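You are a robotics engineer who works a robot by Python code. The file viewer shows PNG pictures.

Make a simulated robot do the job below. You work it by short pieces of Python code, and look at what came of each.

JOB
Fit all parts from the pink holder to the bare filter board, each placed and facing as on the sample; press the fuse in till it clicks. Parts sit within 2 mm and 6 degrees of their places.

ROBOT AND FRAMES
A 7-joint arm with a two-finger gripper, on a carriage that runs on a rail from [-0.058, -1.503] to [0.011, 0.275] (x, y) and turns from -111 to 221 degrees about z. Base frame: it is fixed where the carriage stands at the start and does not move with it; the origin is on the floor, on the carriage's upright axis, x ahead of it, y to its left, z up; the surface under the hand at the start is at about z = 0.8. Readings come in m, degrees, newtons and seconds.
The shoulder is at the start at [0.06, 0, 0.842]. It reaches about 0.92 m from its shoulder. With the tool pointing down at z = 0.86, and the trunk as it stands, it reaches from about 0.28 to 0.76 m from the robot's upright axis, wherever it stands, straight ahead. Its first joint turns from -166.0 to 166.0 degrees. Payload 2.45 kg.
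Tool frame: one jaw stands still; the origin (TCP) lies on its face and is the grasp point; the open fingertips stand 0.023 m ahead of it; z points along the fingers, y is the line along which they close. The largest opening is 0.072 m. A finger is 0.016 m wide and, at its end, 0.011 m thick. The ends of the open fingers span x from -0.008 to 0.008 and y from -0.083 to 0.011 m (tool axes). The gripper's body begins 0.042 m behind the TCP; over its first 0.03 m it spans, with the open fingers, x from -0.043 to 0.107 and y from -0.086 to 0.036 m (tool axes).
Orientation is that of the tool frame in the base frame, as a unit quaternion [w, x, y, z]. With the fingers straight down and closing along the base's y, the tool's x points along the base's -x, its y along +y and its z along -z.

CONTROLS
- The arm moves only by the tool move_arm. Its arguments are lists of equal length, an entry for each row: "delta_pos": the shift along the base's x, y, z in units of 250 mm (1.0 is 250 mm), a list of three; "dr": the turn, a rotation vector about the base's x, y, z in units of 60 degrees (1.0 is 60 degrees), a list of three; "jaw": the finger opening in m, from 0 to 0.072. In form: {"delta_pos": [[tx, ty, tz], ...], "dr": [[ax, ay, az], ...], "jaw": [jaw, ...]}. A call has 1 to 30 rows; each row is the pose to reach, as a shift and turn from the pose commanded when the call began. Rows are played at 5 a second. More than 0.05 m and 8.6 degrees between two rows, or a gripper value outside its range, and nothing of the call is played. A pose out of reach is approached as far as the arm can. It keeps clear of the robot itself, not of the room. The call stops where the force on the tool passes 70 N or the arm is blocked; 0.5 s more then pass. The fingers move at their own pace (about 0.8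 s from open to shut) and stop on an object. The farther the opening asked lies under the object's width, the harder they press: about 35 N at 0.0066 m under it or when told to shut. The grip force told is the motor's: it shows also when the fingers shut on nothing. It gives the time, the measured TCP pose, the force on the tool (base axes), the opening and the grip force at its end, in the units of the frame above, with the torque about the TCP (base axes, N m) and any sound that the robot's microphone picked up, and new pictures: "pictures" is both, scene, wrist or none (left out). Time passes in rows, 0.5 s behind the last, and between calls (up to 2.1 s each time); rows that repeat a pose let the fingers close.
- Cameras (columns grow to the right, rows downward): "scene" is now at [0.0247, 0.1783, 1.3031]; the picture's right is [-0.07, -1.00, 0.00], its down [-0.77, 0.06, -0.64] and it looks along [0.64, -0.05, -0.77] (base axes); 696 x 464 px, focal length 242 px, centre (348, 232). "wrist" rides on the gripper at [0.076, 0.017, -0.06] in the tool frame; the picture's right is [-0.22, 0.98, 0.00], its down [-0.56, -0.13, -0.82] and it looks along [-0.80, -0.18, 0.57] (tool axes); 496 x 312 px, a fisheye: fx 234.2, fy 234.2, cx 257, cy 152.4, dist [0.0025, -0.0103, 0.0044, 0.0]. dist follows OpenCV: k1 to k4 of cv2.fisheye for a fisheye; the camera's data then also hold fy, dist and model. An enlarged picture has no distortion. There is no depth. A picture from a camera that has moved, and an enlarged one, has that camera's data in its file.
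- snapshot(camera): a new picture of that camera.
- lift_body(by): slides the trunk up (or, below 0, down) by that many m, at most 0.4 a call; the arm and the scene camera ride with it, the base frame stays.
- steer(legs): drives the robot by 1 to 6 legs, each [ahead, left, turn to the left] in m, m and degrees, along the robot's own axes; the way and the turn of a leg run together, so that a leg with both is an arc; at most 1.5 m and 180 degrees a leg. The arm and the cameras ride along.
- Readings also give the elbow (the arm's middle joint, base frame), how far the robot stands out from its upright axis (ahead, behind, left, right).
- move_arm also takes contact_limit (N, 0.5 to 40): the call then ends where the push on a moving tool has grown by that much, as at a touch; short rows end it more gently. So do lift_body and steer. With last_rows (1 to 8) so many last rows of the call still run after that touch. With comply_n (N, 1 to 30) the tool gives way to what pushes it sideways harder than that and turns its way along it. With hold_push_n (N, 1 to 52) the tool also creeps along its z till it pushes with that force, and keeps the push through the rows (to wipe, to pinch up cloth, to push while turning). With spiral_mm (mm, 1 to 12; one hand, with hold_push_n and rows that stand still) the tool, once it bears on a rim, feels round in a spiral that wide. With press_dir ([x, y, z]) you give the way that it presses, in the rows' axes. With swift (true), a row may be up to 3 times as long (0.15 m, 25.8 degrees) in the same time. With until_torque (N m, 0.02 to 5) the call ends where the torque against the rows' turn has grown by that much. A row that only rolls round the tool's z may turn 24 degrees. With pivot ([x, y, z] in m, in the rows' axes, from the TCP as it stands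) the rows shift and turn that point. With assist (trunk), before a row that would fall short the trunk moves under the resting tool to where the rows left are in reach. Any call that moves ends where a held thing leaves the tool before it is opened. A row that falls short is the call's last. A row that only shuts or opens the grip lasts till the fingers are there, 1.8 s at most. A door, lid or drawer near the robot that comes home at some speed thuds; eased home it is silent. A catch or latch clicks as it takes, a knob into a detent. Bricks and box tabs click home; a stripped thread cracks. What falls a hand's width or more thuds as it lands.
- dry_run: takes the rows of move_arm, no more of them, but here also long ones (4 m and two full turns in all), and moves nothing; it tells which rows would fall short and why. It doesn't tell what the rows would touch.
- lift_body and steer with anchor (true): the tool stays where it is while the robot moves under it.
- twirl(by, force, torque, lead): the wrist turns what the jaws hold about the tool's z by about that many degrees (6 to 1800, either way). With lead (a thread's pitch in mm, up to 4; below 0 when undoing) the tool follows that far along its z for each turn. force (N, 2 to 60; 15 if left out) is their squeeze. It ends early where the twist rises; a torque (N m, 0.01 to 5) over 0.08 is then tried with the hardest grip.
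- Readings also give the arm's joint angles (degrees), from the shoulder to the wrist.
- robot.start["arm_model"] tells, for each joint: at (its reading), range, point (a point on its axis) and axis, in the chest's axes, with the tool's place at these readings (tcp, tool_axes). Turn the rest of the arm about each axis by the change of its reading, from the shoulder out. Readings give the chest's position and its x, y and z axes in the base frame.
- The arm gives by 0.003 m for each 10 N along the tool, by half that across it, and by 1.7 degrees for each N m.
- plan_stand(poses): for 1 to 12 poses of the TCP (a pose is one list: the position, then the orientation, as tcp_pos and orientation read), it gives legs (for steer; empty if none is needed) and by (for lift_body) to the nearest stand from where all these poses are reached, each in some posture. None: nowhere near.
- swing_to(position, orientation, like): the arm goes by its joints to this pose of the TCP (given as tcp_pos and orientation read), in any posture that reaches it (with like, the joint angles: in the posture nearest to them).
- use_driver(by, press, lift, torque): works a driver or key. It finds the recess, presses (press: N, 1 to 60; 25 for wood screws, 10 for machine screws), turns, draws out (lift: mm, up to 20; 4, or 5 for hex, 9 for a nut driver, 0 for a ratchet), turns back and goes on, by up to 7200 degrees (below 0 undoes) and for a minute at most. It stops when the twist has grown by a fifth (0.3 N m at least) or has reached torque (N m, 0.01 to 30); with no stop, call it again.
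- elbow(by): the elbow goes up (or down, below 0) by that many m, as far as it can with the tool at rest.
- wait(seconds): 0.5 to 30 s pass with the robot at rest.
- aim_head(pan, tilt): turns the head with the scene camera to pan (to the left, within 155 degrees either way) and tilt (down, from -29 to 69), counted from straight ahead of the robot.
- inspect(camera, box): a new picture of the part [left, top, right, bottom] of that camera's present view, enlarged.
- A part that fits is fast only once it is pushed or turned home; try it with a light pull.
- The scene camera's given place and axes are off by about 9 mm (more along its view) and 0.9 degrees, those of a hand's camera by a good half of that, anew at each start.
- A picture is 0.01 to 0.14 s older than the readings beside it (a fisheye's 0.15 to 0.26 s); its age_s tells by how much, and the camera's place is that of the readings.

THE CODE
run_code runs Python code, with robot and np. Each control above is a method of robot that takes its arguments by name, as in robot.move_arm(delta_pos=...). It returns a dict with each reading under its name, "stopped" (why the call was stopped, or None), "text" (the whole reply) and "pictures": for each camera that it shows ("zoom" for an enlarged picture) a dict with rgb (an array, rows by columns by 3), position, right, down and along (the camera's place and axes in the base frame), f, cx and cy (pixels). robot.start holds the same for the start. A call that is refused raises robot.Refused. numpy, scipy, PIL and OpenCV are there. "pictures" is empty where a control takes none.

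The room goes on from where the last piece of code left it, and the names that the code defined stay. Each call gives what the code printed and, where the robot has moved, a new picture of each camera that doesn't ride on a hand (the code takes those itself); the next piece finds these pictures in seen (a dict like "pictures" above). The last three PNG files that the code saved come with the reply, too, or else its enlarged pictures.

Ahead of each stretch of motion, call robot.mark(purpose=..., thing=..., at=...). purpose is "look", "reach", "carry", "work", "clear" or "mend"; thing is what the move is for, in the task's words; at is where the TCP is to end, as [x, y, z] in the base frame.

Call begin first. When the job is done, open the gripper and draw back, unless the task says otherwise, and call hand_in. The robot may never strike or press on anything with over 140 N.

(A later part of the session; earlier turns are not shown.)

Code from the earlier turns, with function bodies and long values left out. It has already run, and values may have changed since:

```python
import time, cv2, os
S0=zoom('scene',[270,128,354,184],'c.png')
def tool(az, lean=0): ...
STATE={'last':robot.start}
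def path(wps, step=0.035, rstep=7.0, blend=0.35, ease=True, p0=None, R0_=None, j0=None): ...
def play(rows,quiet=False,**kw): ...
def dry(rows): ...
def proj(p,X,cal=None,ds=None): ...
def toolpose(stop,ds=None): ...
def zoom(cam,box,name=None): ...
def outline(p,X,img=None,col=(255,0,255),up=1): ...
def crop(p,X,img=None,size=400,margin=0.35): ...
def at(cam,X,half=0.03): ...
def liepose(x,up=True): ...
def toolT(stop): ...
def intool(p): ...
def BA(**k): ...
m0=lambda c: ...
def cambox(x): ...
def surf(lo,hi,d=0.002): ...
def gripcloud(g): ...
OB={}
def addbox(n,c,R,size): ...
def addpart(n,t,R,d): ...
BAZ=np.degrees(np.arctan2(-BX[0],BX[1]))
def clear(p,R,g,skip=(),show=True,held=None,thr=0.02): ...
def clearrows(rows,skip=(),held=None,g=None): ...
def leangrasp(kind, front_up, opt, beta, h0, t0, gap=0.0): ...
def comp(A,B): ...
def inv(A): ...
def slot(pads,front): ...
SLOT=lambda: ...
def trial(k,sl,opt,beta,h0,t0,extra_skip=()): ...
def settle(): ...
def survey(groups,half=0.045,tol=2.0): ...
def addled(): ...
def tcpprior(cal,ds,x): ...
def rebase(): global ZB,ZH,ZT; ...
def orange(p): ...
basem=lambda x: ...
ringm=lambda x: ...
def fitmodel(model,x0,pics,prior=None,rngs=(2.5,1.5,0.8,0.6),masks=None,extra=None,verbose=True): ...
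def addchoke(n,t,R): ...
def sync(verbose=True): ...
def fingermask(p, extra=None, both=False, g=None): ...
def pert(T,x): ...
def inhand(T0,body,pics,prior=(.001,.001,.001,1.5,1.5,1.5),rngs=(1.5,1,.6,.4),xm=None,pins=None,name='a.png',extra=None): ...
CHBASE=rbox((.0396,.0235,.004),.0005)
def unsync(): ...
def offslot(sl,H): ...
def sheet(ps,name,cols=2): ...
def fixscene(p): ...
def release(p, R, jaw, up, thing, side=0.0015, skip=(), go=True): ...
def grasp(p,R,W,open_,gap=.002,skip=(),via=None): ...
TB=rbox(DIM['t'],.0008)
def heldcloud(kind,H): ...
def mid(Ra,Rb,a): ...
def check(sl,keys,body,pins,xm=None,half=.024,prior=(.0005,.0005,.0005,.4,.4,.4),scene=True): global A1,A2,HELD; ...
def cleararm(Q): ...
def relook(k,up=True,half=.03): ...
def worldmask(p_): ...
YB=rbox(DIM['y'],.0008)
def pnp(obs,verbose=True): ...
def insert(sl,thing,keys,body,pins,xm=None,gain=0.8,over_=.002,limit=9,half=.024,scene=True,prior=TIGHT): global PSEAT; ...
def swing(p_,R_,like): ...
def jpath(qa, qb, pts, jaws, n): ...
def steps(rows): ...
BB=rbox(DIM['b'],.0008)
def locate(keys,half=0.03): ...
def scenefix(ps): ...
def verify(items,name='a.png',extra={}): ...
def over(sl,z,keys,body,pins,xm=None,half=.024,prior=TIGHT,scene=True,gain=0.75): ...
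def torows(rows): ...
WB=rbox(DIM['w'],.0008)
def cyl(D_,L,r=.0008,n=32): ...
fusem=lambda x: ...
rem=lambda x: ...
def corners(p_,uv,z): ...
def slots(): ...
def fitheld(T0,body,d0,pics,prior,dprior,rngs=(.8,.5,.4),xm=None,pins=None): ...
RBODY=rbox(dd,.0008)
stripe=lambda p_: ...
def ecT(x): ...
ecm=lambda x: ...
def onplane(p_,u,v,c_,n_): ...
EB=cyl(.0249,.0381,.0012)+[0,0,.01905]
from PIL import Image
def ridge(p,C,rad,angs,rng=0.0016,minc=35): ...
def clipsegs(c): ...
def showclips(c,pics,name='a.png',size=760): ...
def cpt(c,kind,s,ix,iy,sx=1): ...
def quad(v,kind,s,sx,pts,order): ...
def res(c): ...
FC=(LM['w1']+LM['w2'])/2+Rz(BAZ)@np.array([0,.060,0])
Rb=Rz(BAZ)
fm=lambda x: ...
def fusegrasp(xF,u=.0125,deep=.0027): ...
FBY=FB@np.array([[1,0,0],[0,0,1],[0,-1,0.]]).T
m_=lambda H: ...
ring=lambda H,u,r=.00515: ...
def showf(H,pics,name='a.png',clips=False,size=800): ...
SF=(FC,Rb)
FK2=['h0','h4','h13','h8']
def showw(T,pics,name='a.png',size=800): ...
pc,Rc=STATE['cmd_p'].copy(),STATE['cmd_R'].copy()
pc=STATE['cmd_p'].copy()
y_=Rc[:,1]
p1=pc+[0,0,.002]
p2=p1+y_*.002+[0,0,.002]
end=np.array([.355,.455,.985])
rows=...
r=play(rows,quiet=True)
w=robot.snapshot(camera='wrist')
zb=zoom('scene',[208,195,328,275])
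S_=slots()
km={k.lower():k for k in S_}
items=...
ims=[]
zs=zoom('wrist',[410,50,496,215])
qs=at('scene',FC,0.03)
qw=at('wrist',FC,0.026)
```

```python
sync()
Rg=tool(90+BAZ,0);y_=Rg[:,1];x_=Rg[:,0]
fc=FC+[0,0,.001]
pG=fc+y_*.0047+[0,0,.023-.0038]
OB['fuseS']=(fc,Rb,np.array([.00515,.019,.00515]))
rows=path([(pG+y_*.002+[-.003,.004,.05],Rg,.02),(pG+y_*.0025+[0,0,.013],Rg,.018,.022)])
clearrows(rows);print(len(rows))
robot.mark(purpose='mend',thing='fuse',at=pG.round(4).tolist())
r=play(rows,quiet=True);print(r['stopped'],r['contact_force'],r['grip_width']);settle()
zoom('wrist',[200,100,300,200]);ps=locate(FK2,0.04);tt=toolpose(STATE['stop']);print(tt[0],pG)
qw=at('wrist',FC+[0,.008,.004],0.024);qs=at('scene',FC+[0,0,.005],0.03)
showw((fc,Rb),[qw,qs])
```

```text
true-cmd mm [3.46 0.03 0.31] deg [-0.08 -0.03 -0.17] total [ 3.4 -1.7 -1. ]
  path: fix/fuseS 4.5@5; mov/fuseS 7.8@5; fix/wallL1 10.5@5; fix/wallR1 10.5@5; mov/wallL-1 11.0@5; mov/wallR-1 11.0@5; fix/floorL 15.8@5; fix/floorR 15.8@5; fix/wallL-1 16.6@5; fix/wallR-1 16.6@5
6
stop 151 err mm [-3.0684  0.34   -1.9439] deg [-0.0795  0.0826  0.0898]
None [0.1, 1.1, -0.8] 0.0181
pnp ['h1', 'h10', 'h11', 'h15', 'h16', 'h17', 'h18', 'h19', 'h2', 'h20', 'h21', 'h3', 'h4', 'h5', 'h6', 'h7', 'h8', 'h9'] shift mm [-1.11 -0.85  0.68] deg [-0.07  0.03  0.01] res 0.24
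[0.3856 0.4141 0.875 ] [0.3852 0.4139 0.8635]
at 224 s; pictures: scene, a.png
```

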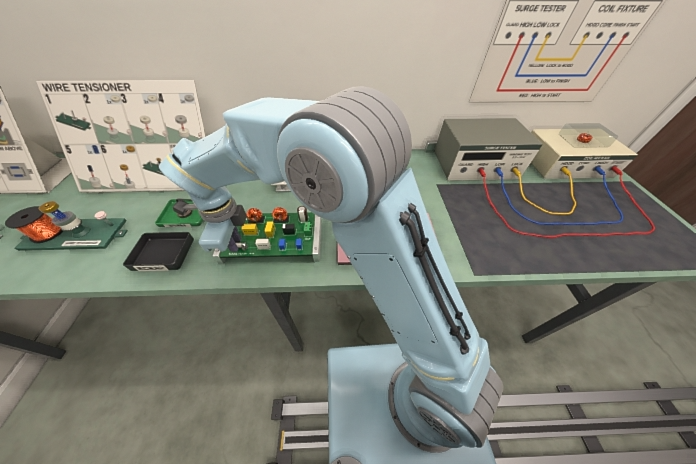

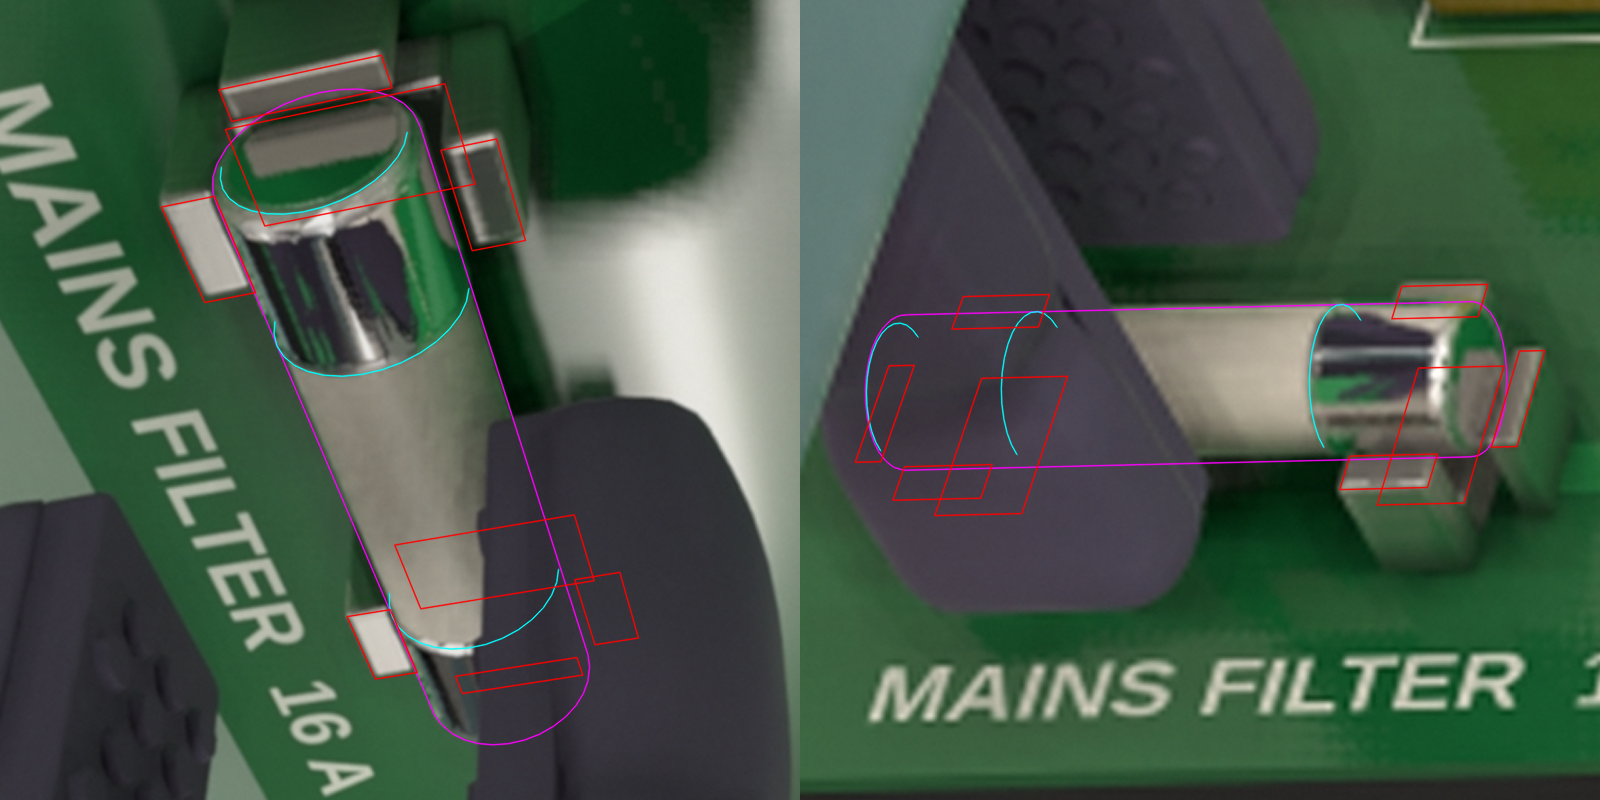

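```python
sync()
rows=[(pG+y_*.0022+[0,0,.008],Rg,.018),(pG+y_*.002+[0,0,.003],Rg,.018),(pG+y_*.0002,Rg,.016),(pG-y_*.0002,Rg,0.0)]
clearrows(rows[:-1])
robot.mark(purpose='mend',thing='fuse',at=pG.round(4).tolist())
r=play(rows,quiet=True);print([l for l in r['text'].split('\n') if any(k in l for k in('force','heard','tcp_pos','grip','stop'))])
if r['stopped'] is None and r['grip_width']<.0095 and r['grasp_force']>25:
    pc,Rc=STATE['cmd_p'].copy(),STATE['cmd_R'].copy();PC0=pc.copy()
    robot.mark(purpose='work',thing='fuse',at=(pG-[0,0,.001]).round(4).tolist())
    r=play([(pc-[0,0,z],Rc,0.0) for z in(.002,.005,.008,.010,.010)],quiet=True);print([l for l in r['text'].split('\n') if any(k in l for k in('force','heard','tcp_pos','grip','stop'))])
zoom('wrist',[200,100,300,200]);ps=locate(FK2,0.04);tt=toolpose(STATE['stop']);print(tt[0],pG)
qw=at('wrist',FC+[0,.008,.004],0.024);qs=at('scene',FC+[0,0,.005],0.03)
showw((FC,Rb),[qw,qs])
```

```text
true-cmd mm [-2.09  0.38 -1.57] deg [0.02 0.05 0.1 ] total [ 1.3 -1.3 -2.6]
  path: fix/fuseS -0.3@2; fix/wallL1 3.5@1; fix/wallR1 3.5@1; fix/floorL 4.2@2; fix/floorR 4.2@2; mov/wallL-1 5.1@2; mov/wallR-1 5.1@2; fix/board 6.3@2; mov/board 6.3@2; mov/fuseS 6.9@0
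stop 153 err mm [-0.5704  0.4365 -0.9439] deg [-0.0826 -0.0795  0.0898]
['tcp_pos: [0.3844, 0.4143, 0.8626]', 'contact_force: [1.3, 2.8, -0.2]', 'grip_width: 0.0086', 'grasp_force: 34.4']
stop 154 err mm [-0.6704 -1.7635  7.6561] deg [ 0.0795 -0.0826 -0.0723]
['tcp_pos: [0.3843, 0.4121, 0.8612]', 'contact_force: [-0.5, 2.0, 18.4]', 'grip_width: 0.0086', 'grasp_force: 34.6']
pnp ['h10', 'h11', 'h18', 'h19', 'h2', 'h3', 'h4', 'h5', 'h6', 'h7', 'h8', 'h9'] shift mm [ 1.48 -0.54  1.75] deg [-0.03 -0.08 -0.1 ] res 0.53
[0.3851 0.4125 0.862 ] [0.3852 0.4139 0.8635]
at 227 s; pictures: scene, a.png
```

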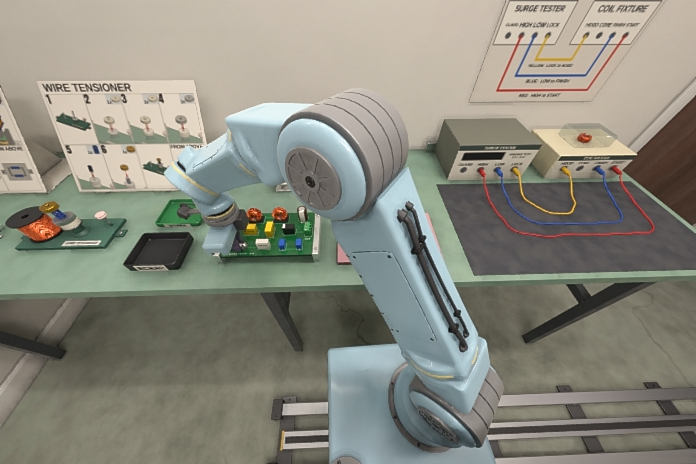

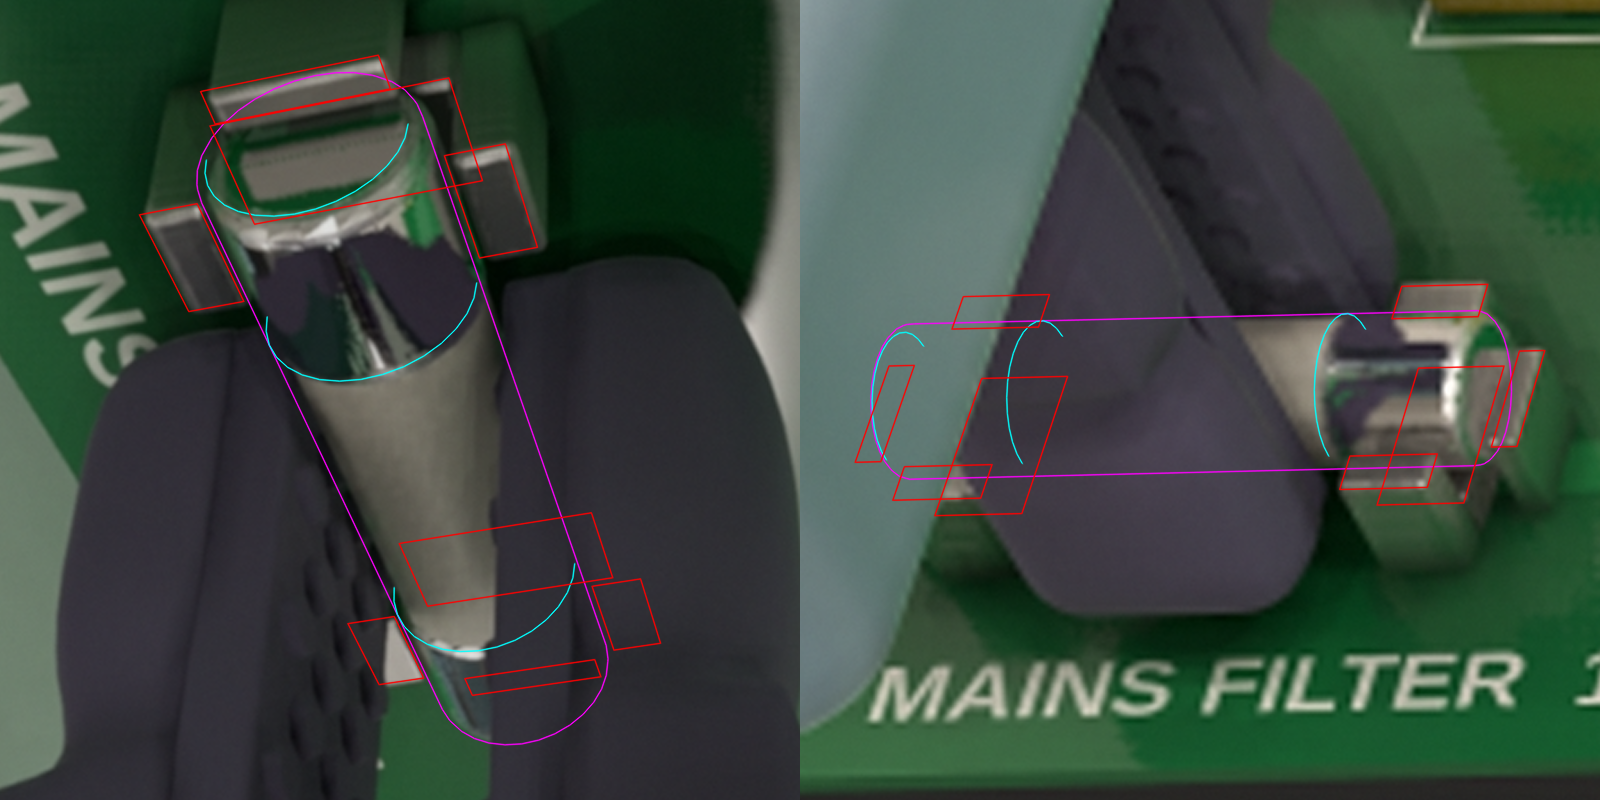

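```python
HELD=comp(inv(tt),(FC+[0,-.0003,-.0002],Rb))
pc,Rc=STATE['cmd_p'].copy(),STATE['cmd_R'].copy();PPRESS=pc.copy()
robot.mark(purpose='work',thing='fuse',at=tt[0].round(4).tolist())
r=play([(pc+[0,0,z],Rc,0.0) for z in(.005,.009,.0115,.0128,.0128,.0128,.0128)],quiet=True);print([l for l in r['text'].split('\n') if any(k in l for k in('force','heard','tcp_pos','grip','stop'))])
zoom('wrist',[200,100,300,200]);ps=locate(FK2,0.04);offslot(SF,HELD)
qw=at('wrist',FC+[0,.008,.004],0.024);qs=at('scene',FC+[0,0,.005],0.03)
showw((FC,Rb),[qw,qs])
```

```text
stop 155 err mm [ 0.0296 -0.9635 -2.8439] deg [-0.2446 -0.0764  0.0898]
['tcp_pos: [0.385, 0.4129, 0.8635]', 'contact_force: [-1.1, -1.0, -8.3]', 'mean force: [-0.9, -0.27, -9.4]', 'grip_width: 0.0086', 'grasp_force: 35.3']
pnp ['h10', 'h11', 'h18', 'h19', 'h2', 'h20', 'h3', 'h4', 'h5', 'h6', 'h7', 'h8', 'h9'] shift mm [ 0.4   0.03 -0.05] deg [ 0.05 -0.01  0.01] res 0.23
part - place mm [-0.03  0.05  1.4 ] deg [-0.37  0.06  0.03]
at 228 s; pictures: scene, a.png
```

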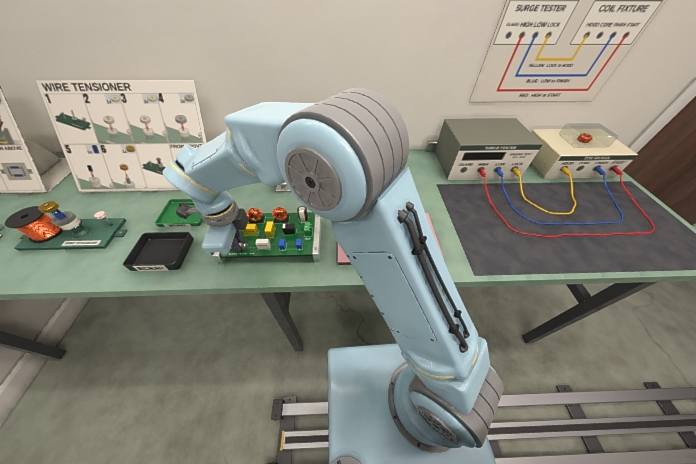

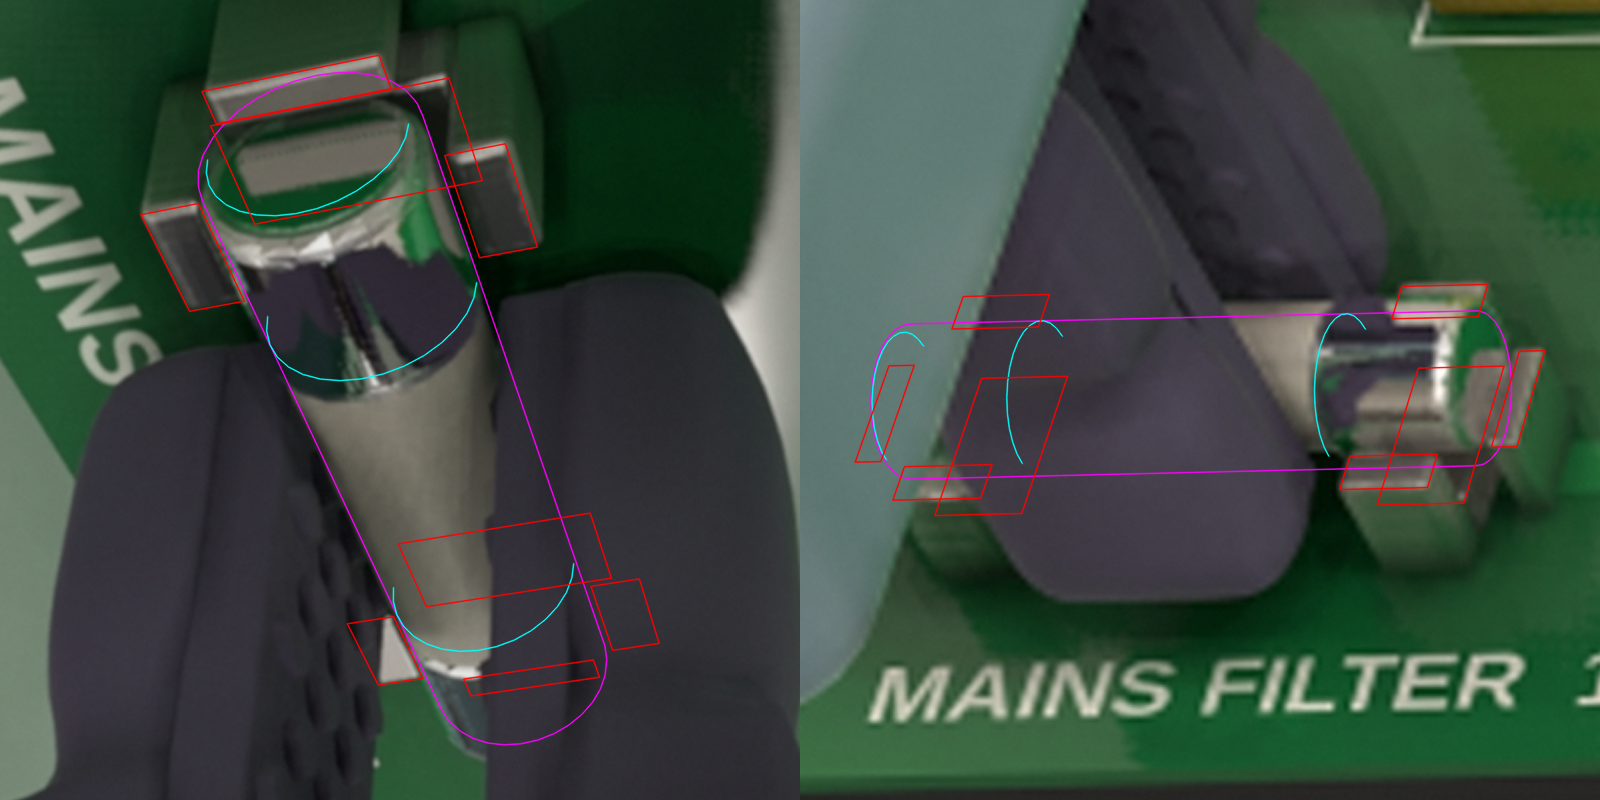

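```python
Rc=STATE['cmd_R'].copy();y_=Rc[:,1]
robot.mark(purpose='work',thing='fuse',at=tt[0].round(4).tolist())
r=play([(PPRESS+[0,0,z],Rc,0.0) for z in(.009,.005,.003,.003)],quiet=True);print([l for l in r['text'].split('\n') if any(k in l for k in('force','heard','tcp_pos','grip','stop'))])
qs0=at('scene',FC+[0,0,.005],0.03)
p1=PPRESS+[0,0,.0068];p2=p1+y_*.0022+[0,0,.003]
end=np.array([.372,.43,.955])
rows=[(p1,Rc,0.0),(p1,Rc,.018),(p2,Rc,.018)]+path([(p2+[0,0,.018],Rc,.018,.012),(p2+[-.004,.004,.05],Rc,.03,.028),(end,Rc,.05)],p0=p2,R0_=Rc,j0=.018)
clearrows(rows[2:],skip=('fuseS',))
robot.mark(purpose='clear',thing='fuse',at=end.tolist())
r=play(rows,quiet=True);print(r['stopped'],r['contact_force'],r['grip_width'],[l for l in r['text'].split('\n') if 'heard' in l]);settle()
zoom('wrist',[200,100,300,200]);ps=locate(['h0','h12','h22','h4','h17','h25','h8','h20'],0.04)
qw=at('wrist',FC,0.026);qs=at('scene',FC+[0,0,.005],0.03)
showw((FC,Rb),[qw,qs,qs0])
zb=zoom('scene',[208,195,328,275]);Image.fromarray(zb['rgb']).resize((1392,928),Image.BICUBIC).save('b.png')
```

```text
stop 156 err mm [-0.3704 -0.1635  6.2561] deg [-0.0031 -0.162  -0.0723]
['tcp_pos: [0.3846, 0.4137, 0.8628]', 'contact_force: [0.3, -1.0, 8.3]', 'grip_width: 0.0086', 'grasp_force: 34.8']
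  path: fix/board 2.7@0; mov/board 2.7@0; fix/floorL 3.5@0; fix/floorR 3.5@0; fix/wallL1 3.5@0; fix/wallR1 3.5@0; mov/floorL 3.5@0; mov/floorR 3.5@0; mov/wallL-1 3.5@0; mov/wallR-1 3.5@0
stop 157 err mm [-1.6 -0.3  3. ] deg [ 0.2415 -0.0857  0.2518]
None [-0.7, -0.2, -0.3] 0.05 []
pnp ['h0', 'h1', 'h10', 'h11', 'h12', 'h13', 'h14', 'h15', 'h16', 'h17', 'h18', 'h19', 'h2', 'h20', 'h21', 'h22', 'h23', 'h24', 'h25', 'h26', 'h27', 'h28', 'h3', 'h4', 'h5', 'h6', 'h7', 'h8', 'h9'] shift mm [ 0.52 -0.92 -0.06] deg [ 0.06  0.1  -0.06] res 0.15
at 232 s; pictures: scene, a.png, b.png
```

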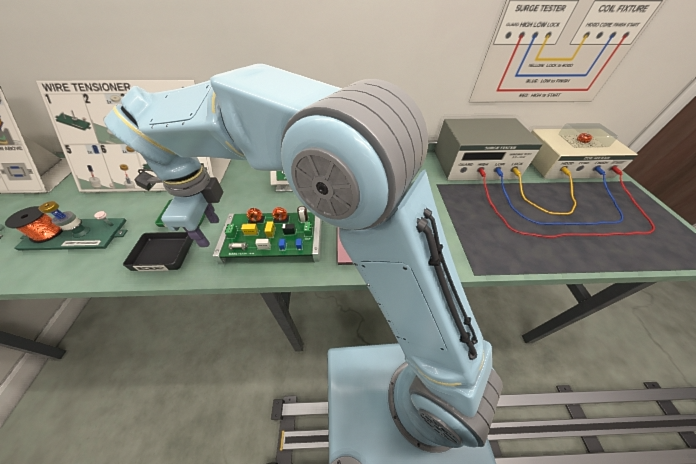

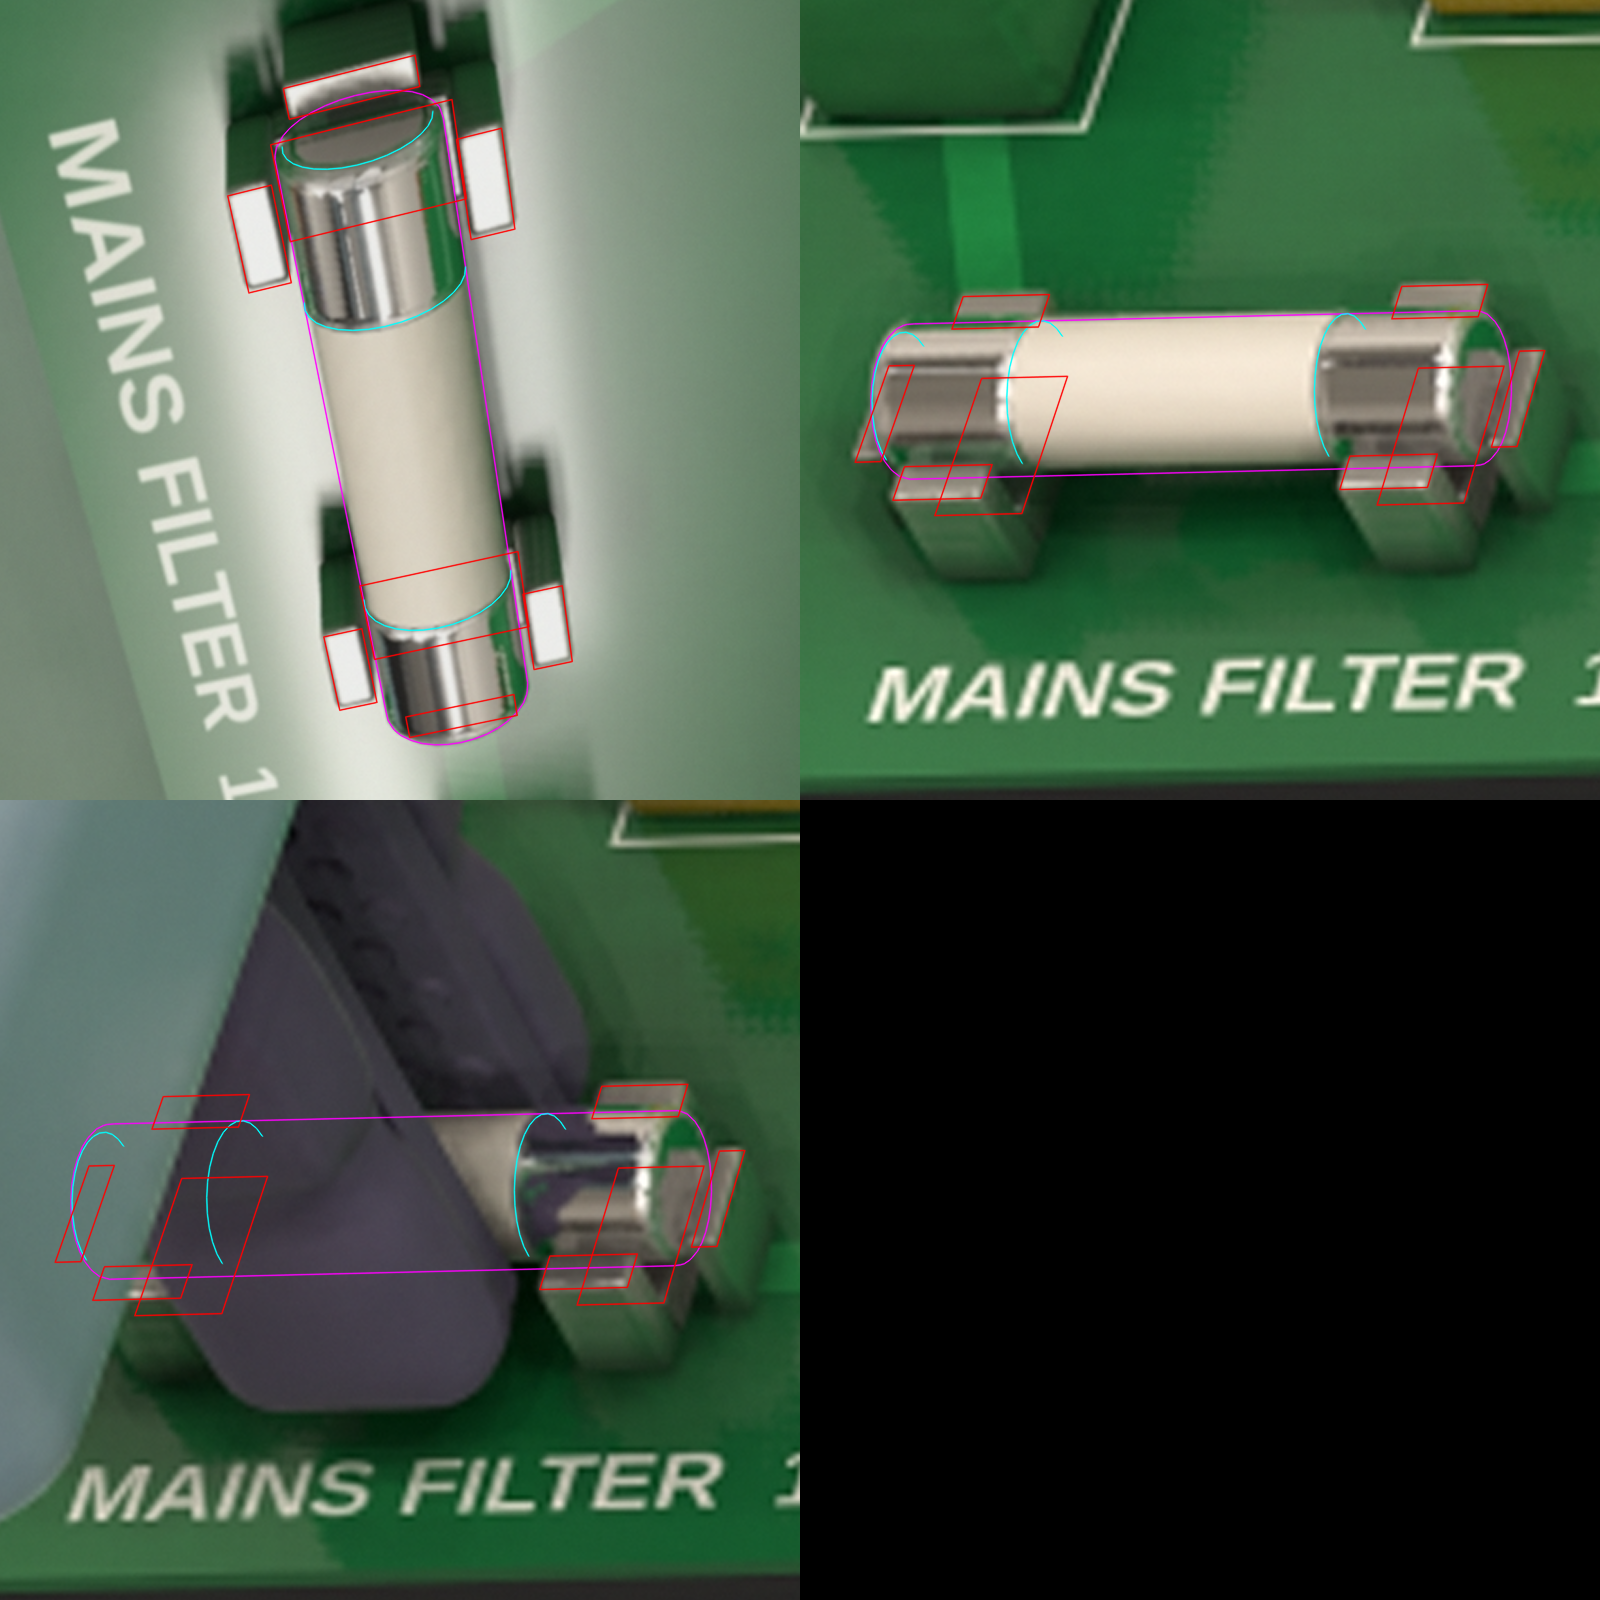

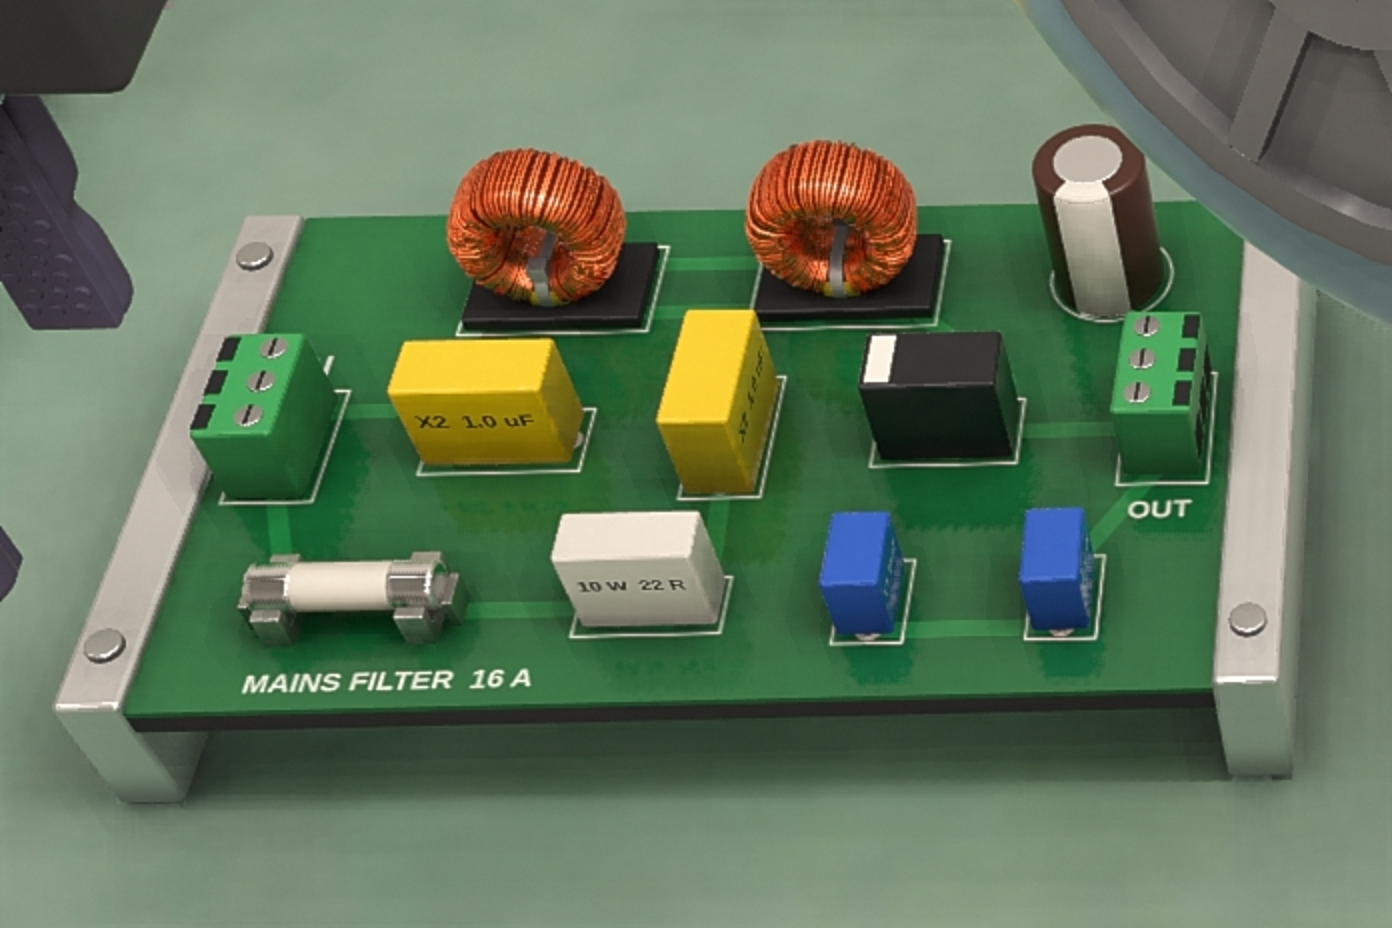

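```python
ims=[]
for k,body in items:
    sl=S_[k];c=sl[0]+[0,0,.018 if k=='ec' else 0 if k=='fuse' else .01]
    pics=[q for q in [at('scene',c,.028),at('wrist',c,.028)] if q is not None]
    m=lambda x:body@pert(sl,x)[1].T+pert(sl,x)[0]
    x=fitmodel(m,np.zeros(6),pics,prior=[.001,.001,.0005,.4,.4,2],rngs=(.9,.6,.4),verbose=False,masks=[orange(p_) for p_ in pics] if k[:2]=='ch' else None)
    print(k,len(pics),'mm',(x[:3]*1000).round(2),'deg',x[3:].round(2))
    q=crop(pics[0],m(np.zeros(6)),size=400,margin=.25);ims.append(outline(q,m(np.zeros(6))))
sheet(ims,'a.png',4)
st=robot.start['pictures']['scene']['rgb']
cands=[(n,v) for n,v in list(globals().items()) if isinstance(v,dict) and 'rgb' in v and v.get('cam')=='scene']
for n,v in cands:
    try:
        uv=proj(v,np.array([0.66,0.27,0.88]))
        if 100<uv[0]<600 and 50<uv[1]<420 and v['f']>600:print(n,uv,v['f'])
    except Exception as e:pass
zs=zoom('wrist',[400,70,496,225]);Image.fromarray(np.rot90(zs['rgb'])).resize((992,992),Image.BICUBIC).save('b.png')
```

```text
chL 2 mm [-0.59  0.02 -0.28] deg [ 0.14 -0.52 -0.13]
chR 2 mm [ 0.26 -0.46 -0.02] deg [-0.34  0.07 -0.21]
IN 2 mm [-0.56  0.61  0.5 ] deg [0.04 0.22 0.01]
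OUT 2 mm [ 0.52 -0.48 -0.9 ] deg [-0.51  0.11 -1.16]
yA 2 mm [0.5  0.59 0.24] deg [-0.05  0.03 -0.44]
yB 2 mm [-0.59 -0.19  0.18] deg [ 0.04  0.02 -1.37]
relay 2 mm [-0.43 -0.55  0.26] deg [0.   0.14 0.18]
w 2 mm [ 0.8  -0.58  0.16] deg [-0.09 -0.54 -0.32]
bA 2 mm [0.72 0.47 0.15] deg [-0.06 -0.19  0.08]
bB 2 mm [0.58 0.26 0.14] deg [-0.1   0.14  1.08]
ec 2 mm [-0.65  0.23 -0.13] deg [-0.05 -0.   -2.36]
fuse 2 mm [ 0.14 -0.01  0.51] deg [-0.04  0.01  0.09]
S0 [265.8955 283.3806] 2004.2
G [510.4021  67.6261] 1302.1
at 232 s; pictures: a.png, b.png
```

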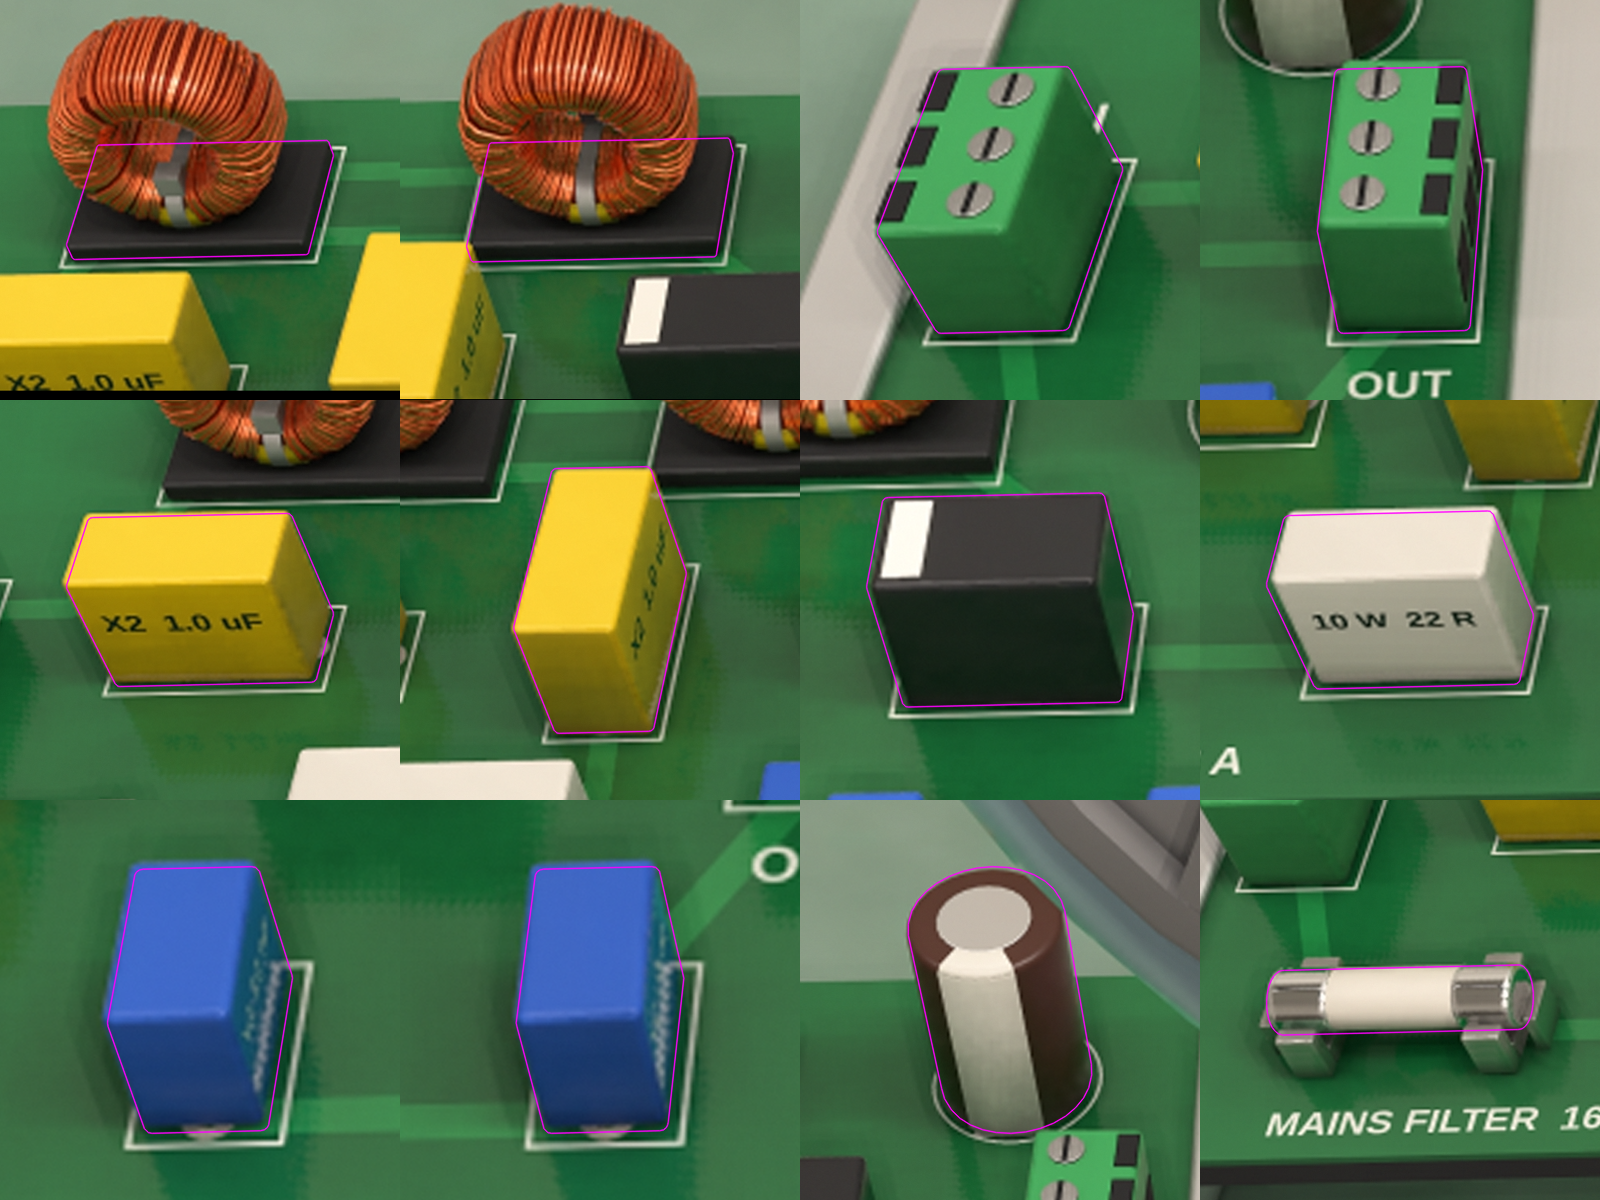

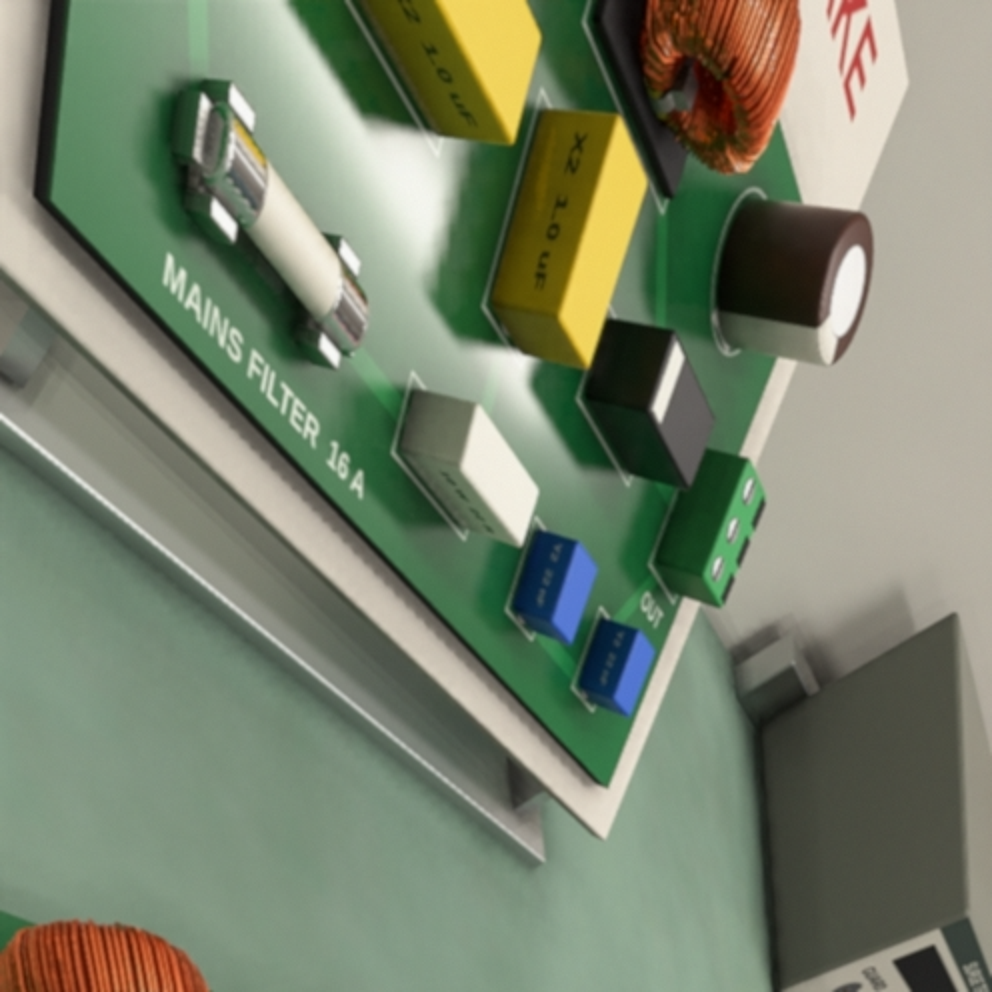

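```python
Image.fromarray(S0['rgb']).resize((1392,928),Image.BICUBIC).save('a.png')
ims=[]
for b in ([455,105,496,150],[440,135,496,190]):
    ims.append(cv2.resize(zoom('wrist',b)['rgb'],(800,800),interpolation=cv2.INTER_CUBIC))
for k in('chL','chR'):
    ims.append(cv2.resize(at('wrist',S_[k][0]+[0,0,.02],.025)['rgb'],(800,800),interpolation=cv2.INTER_CUBIC))
sheet(ims,'b.png',2)
w=robot.snapshot(camera='wrist')
Image.fromarray(w['pictures']['wrist']['rgb']).resize((992,624)).save('w.png')
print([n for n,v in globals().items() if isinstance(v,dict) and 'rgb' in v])
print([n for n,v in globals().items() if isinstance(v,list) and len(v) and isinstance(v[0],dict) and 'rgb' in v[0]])
```

```text
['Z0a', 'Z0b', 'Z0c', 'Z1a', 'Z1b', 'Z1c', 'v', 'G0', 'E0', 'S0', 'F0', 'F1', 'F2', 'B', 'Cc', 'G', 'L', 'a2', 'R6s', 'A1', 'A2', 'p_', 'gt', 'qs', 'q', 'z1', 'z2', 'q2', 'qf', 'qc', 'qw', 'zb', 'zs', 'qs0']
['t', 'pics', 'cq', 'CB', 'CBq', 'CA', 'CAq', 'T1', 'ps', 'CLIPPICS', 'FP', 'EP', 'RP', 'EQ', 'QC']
at 232 s; pictures: a.png, b.png, w.png
```

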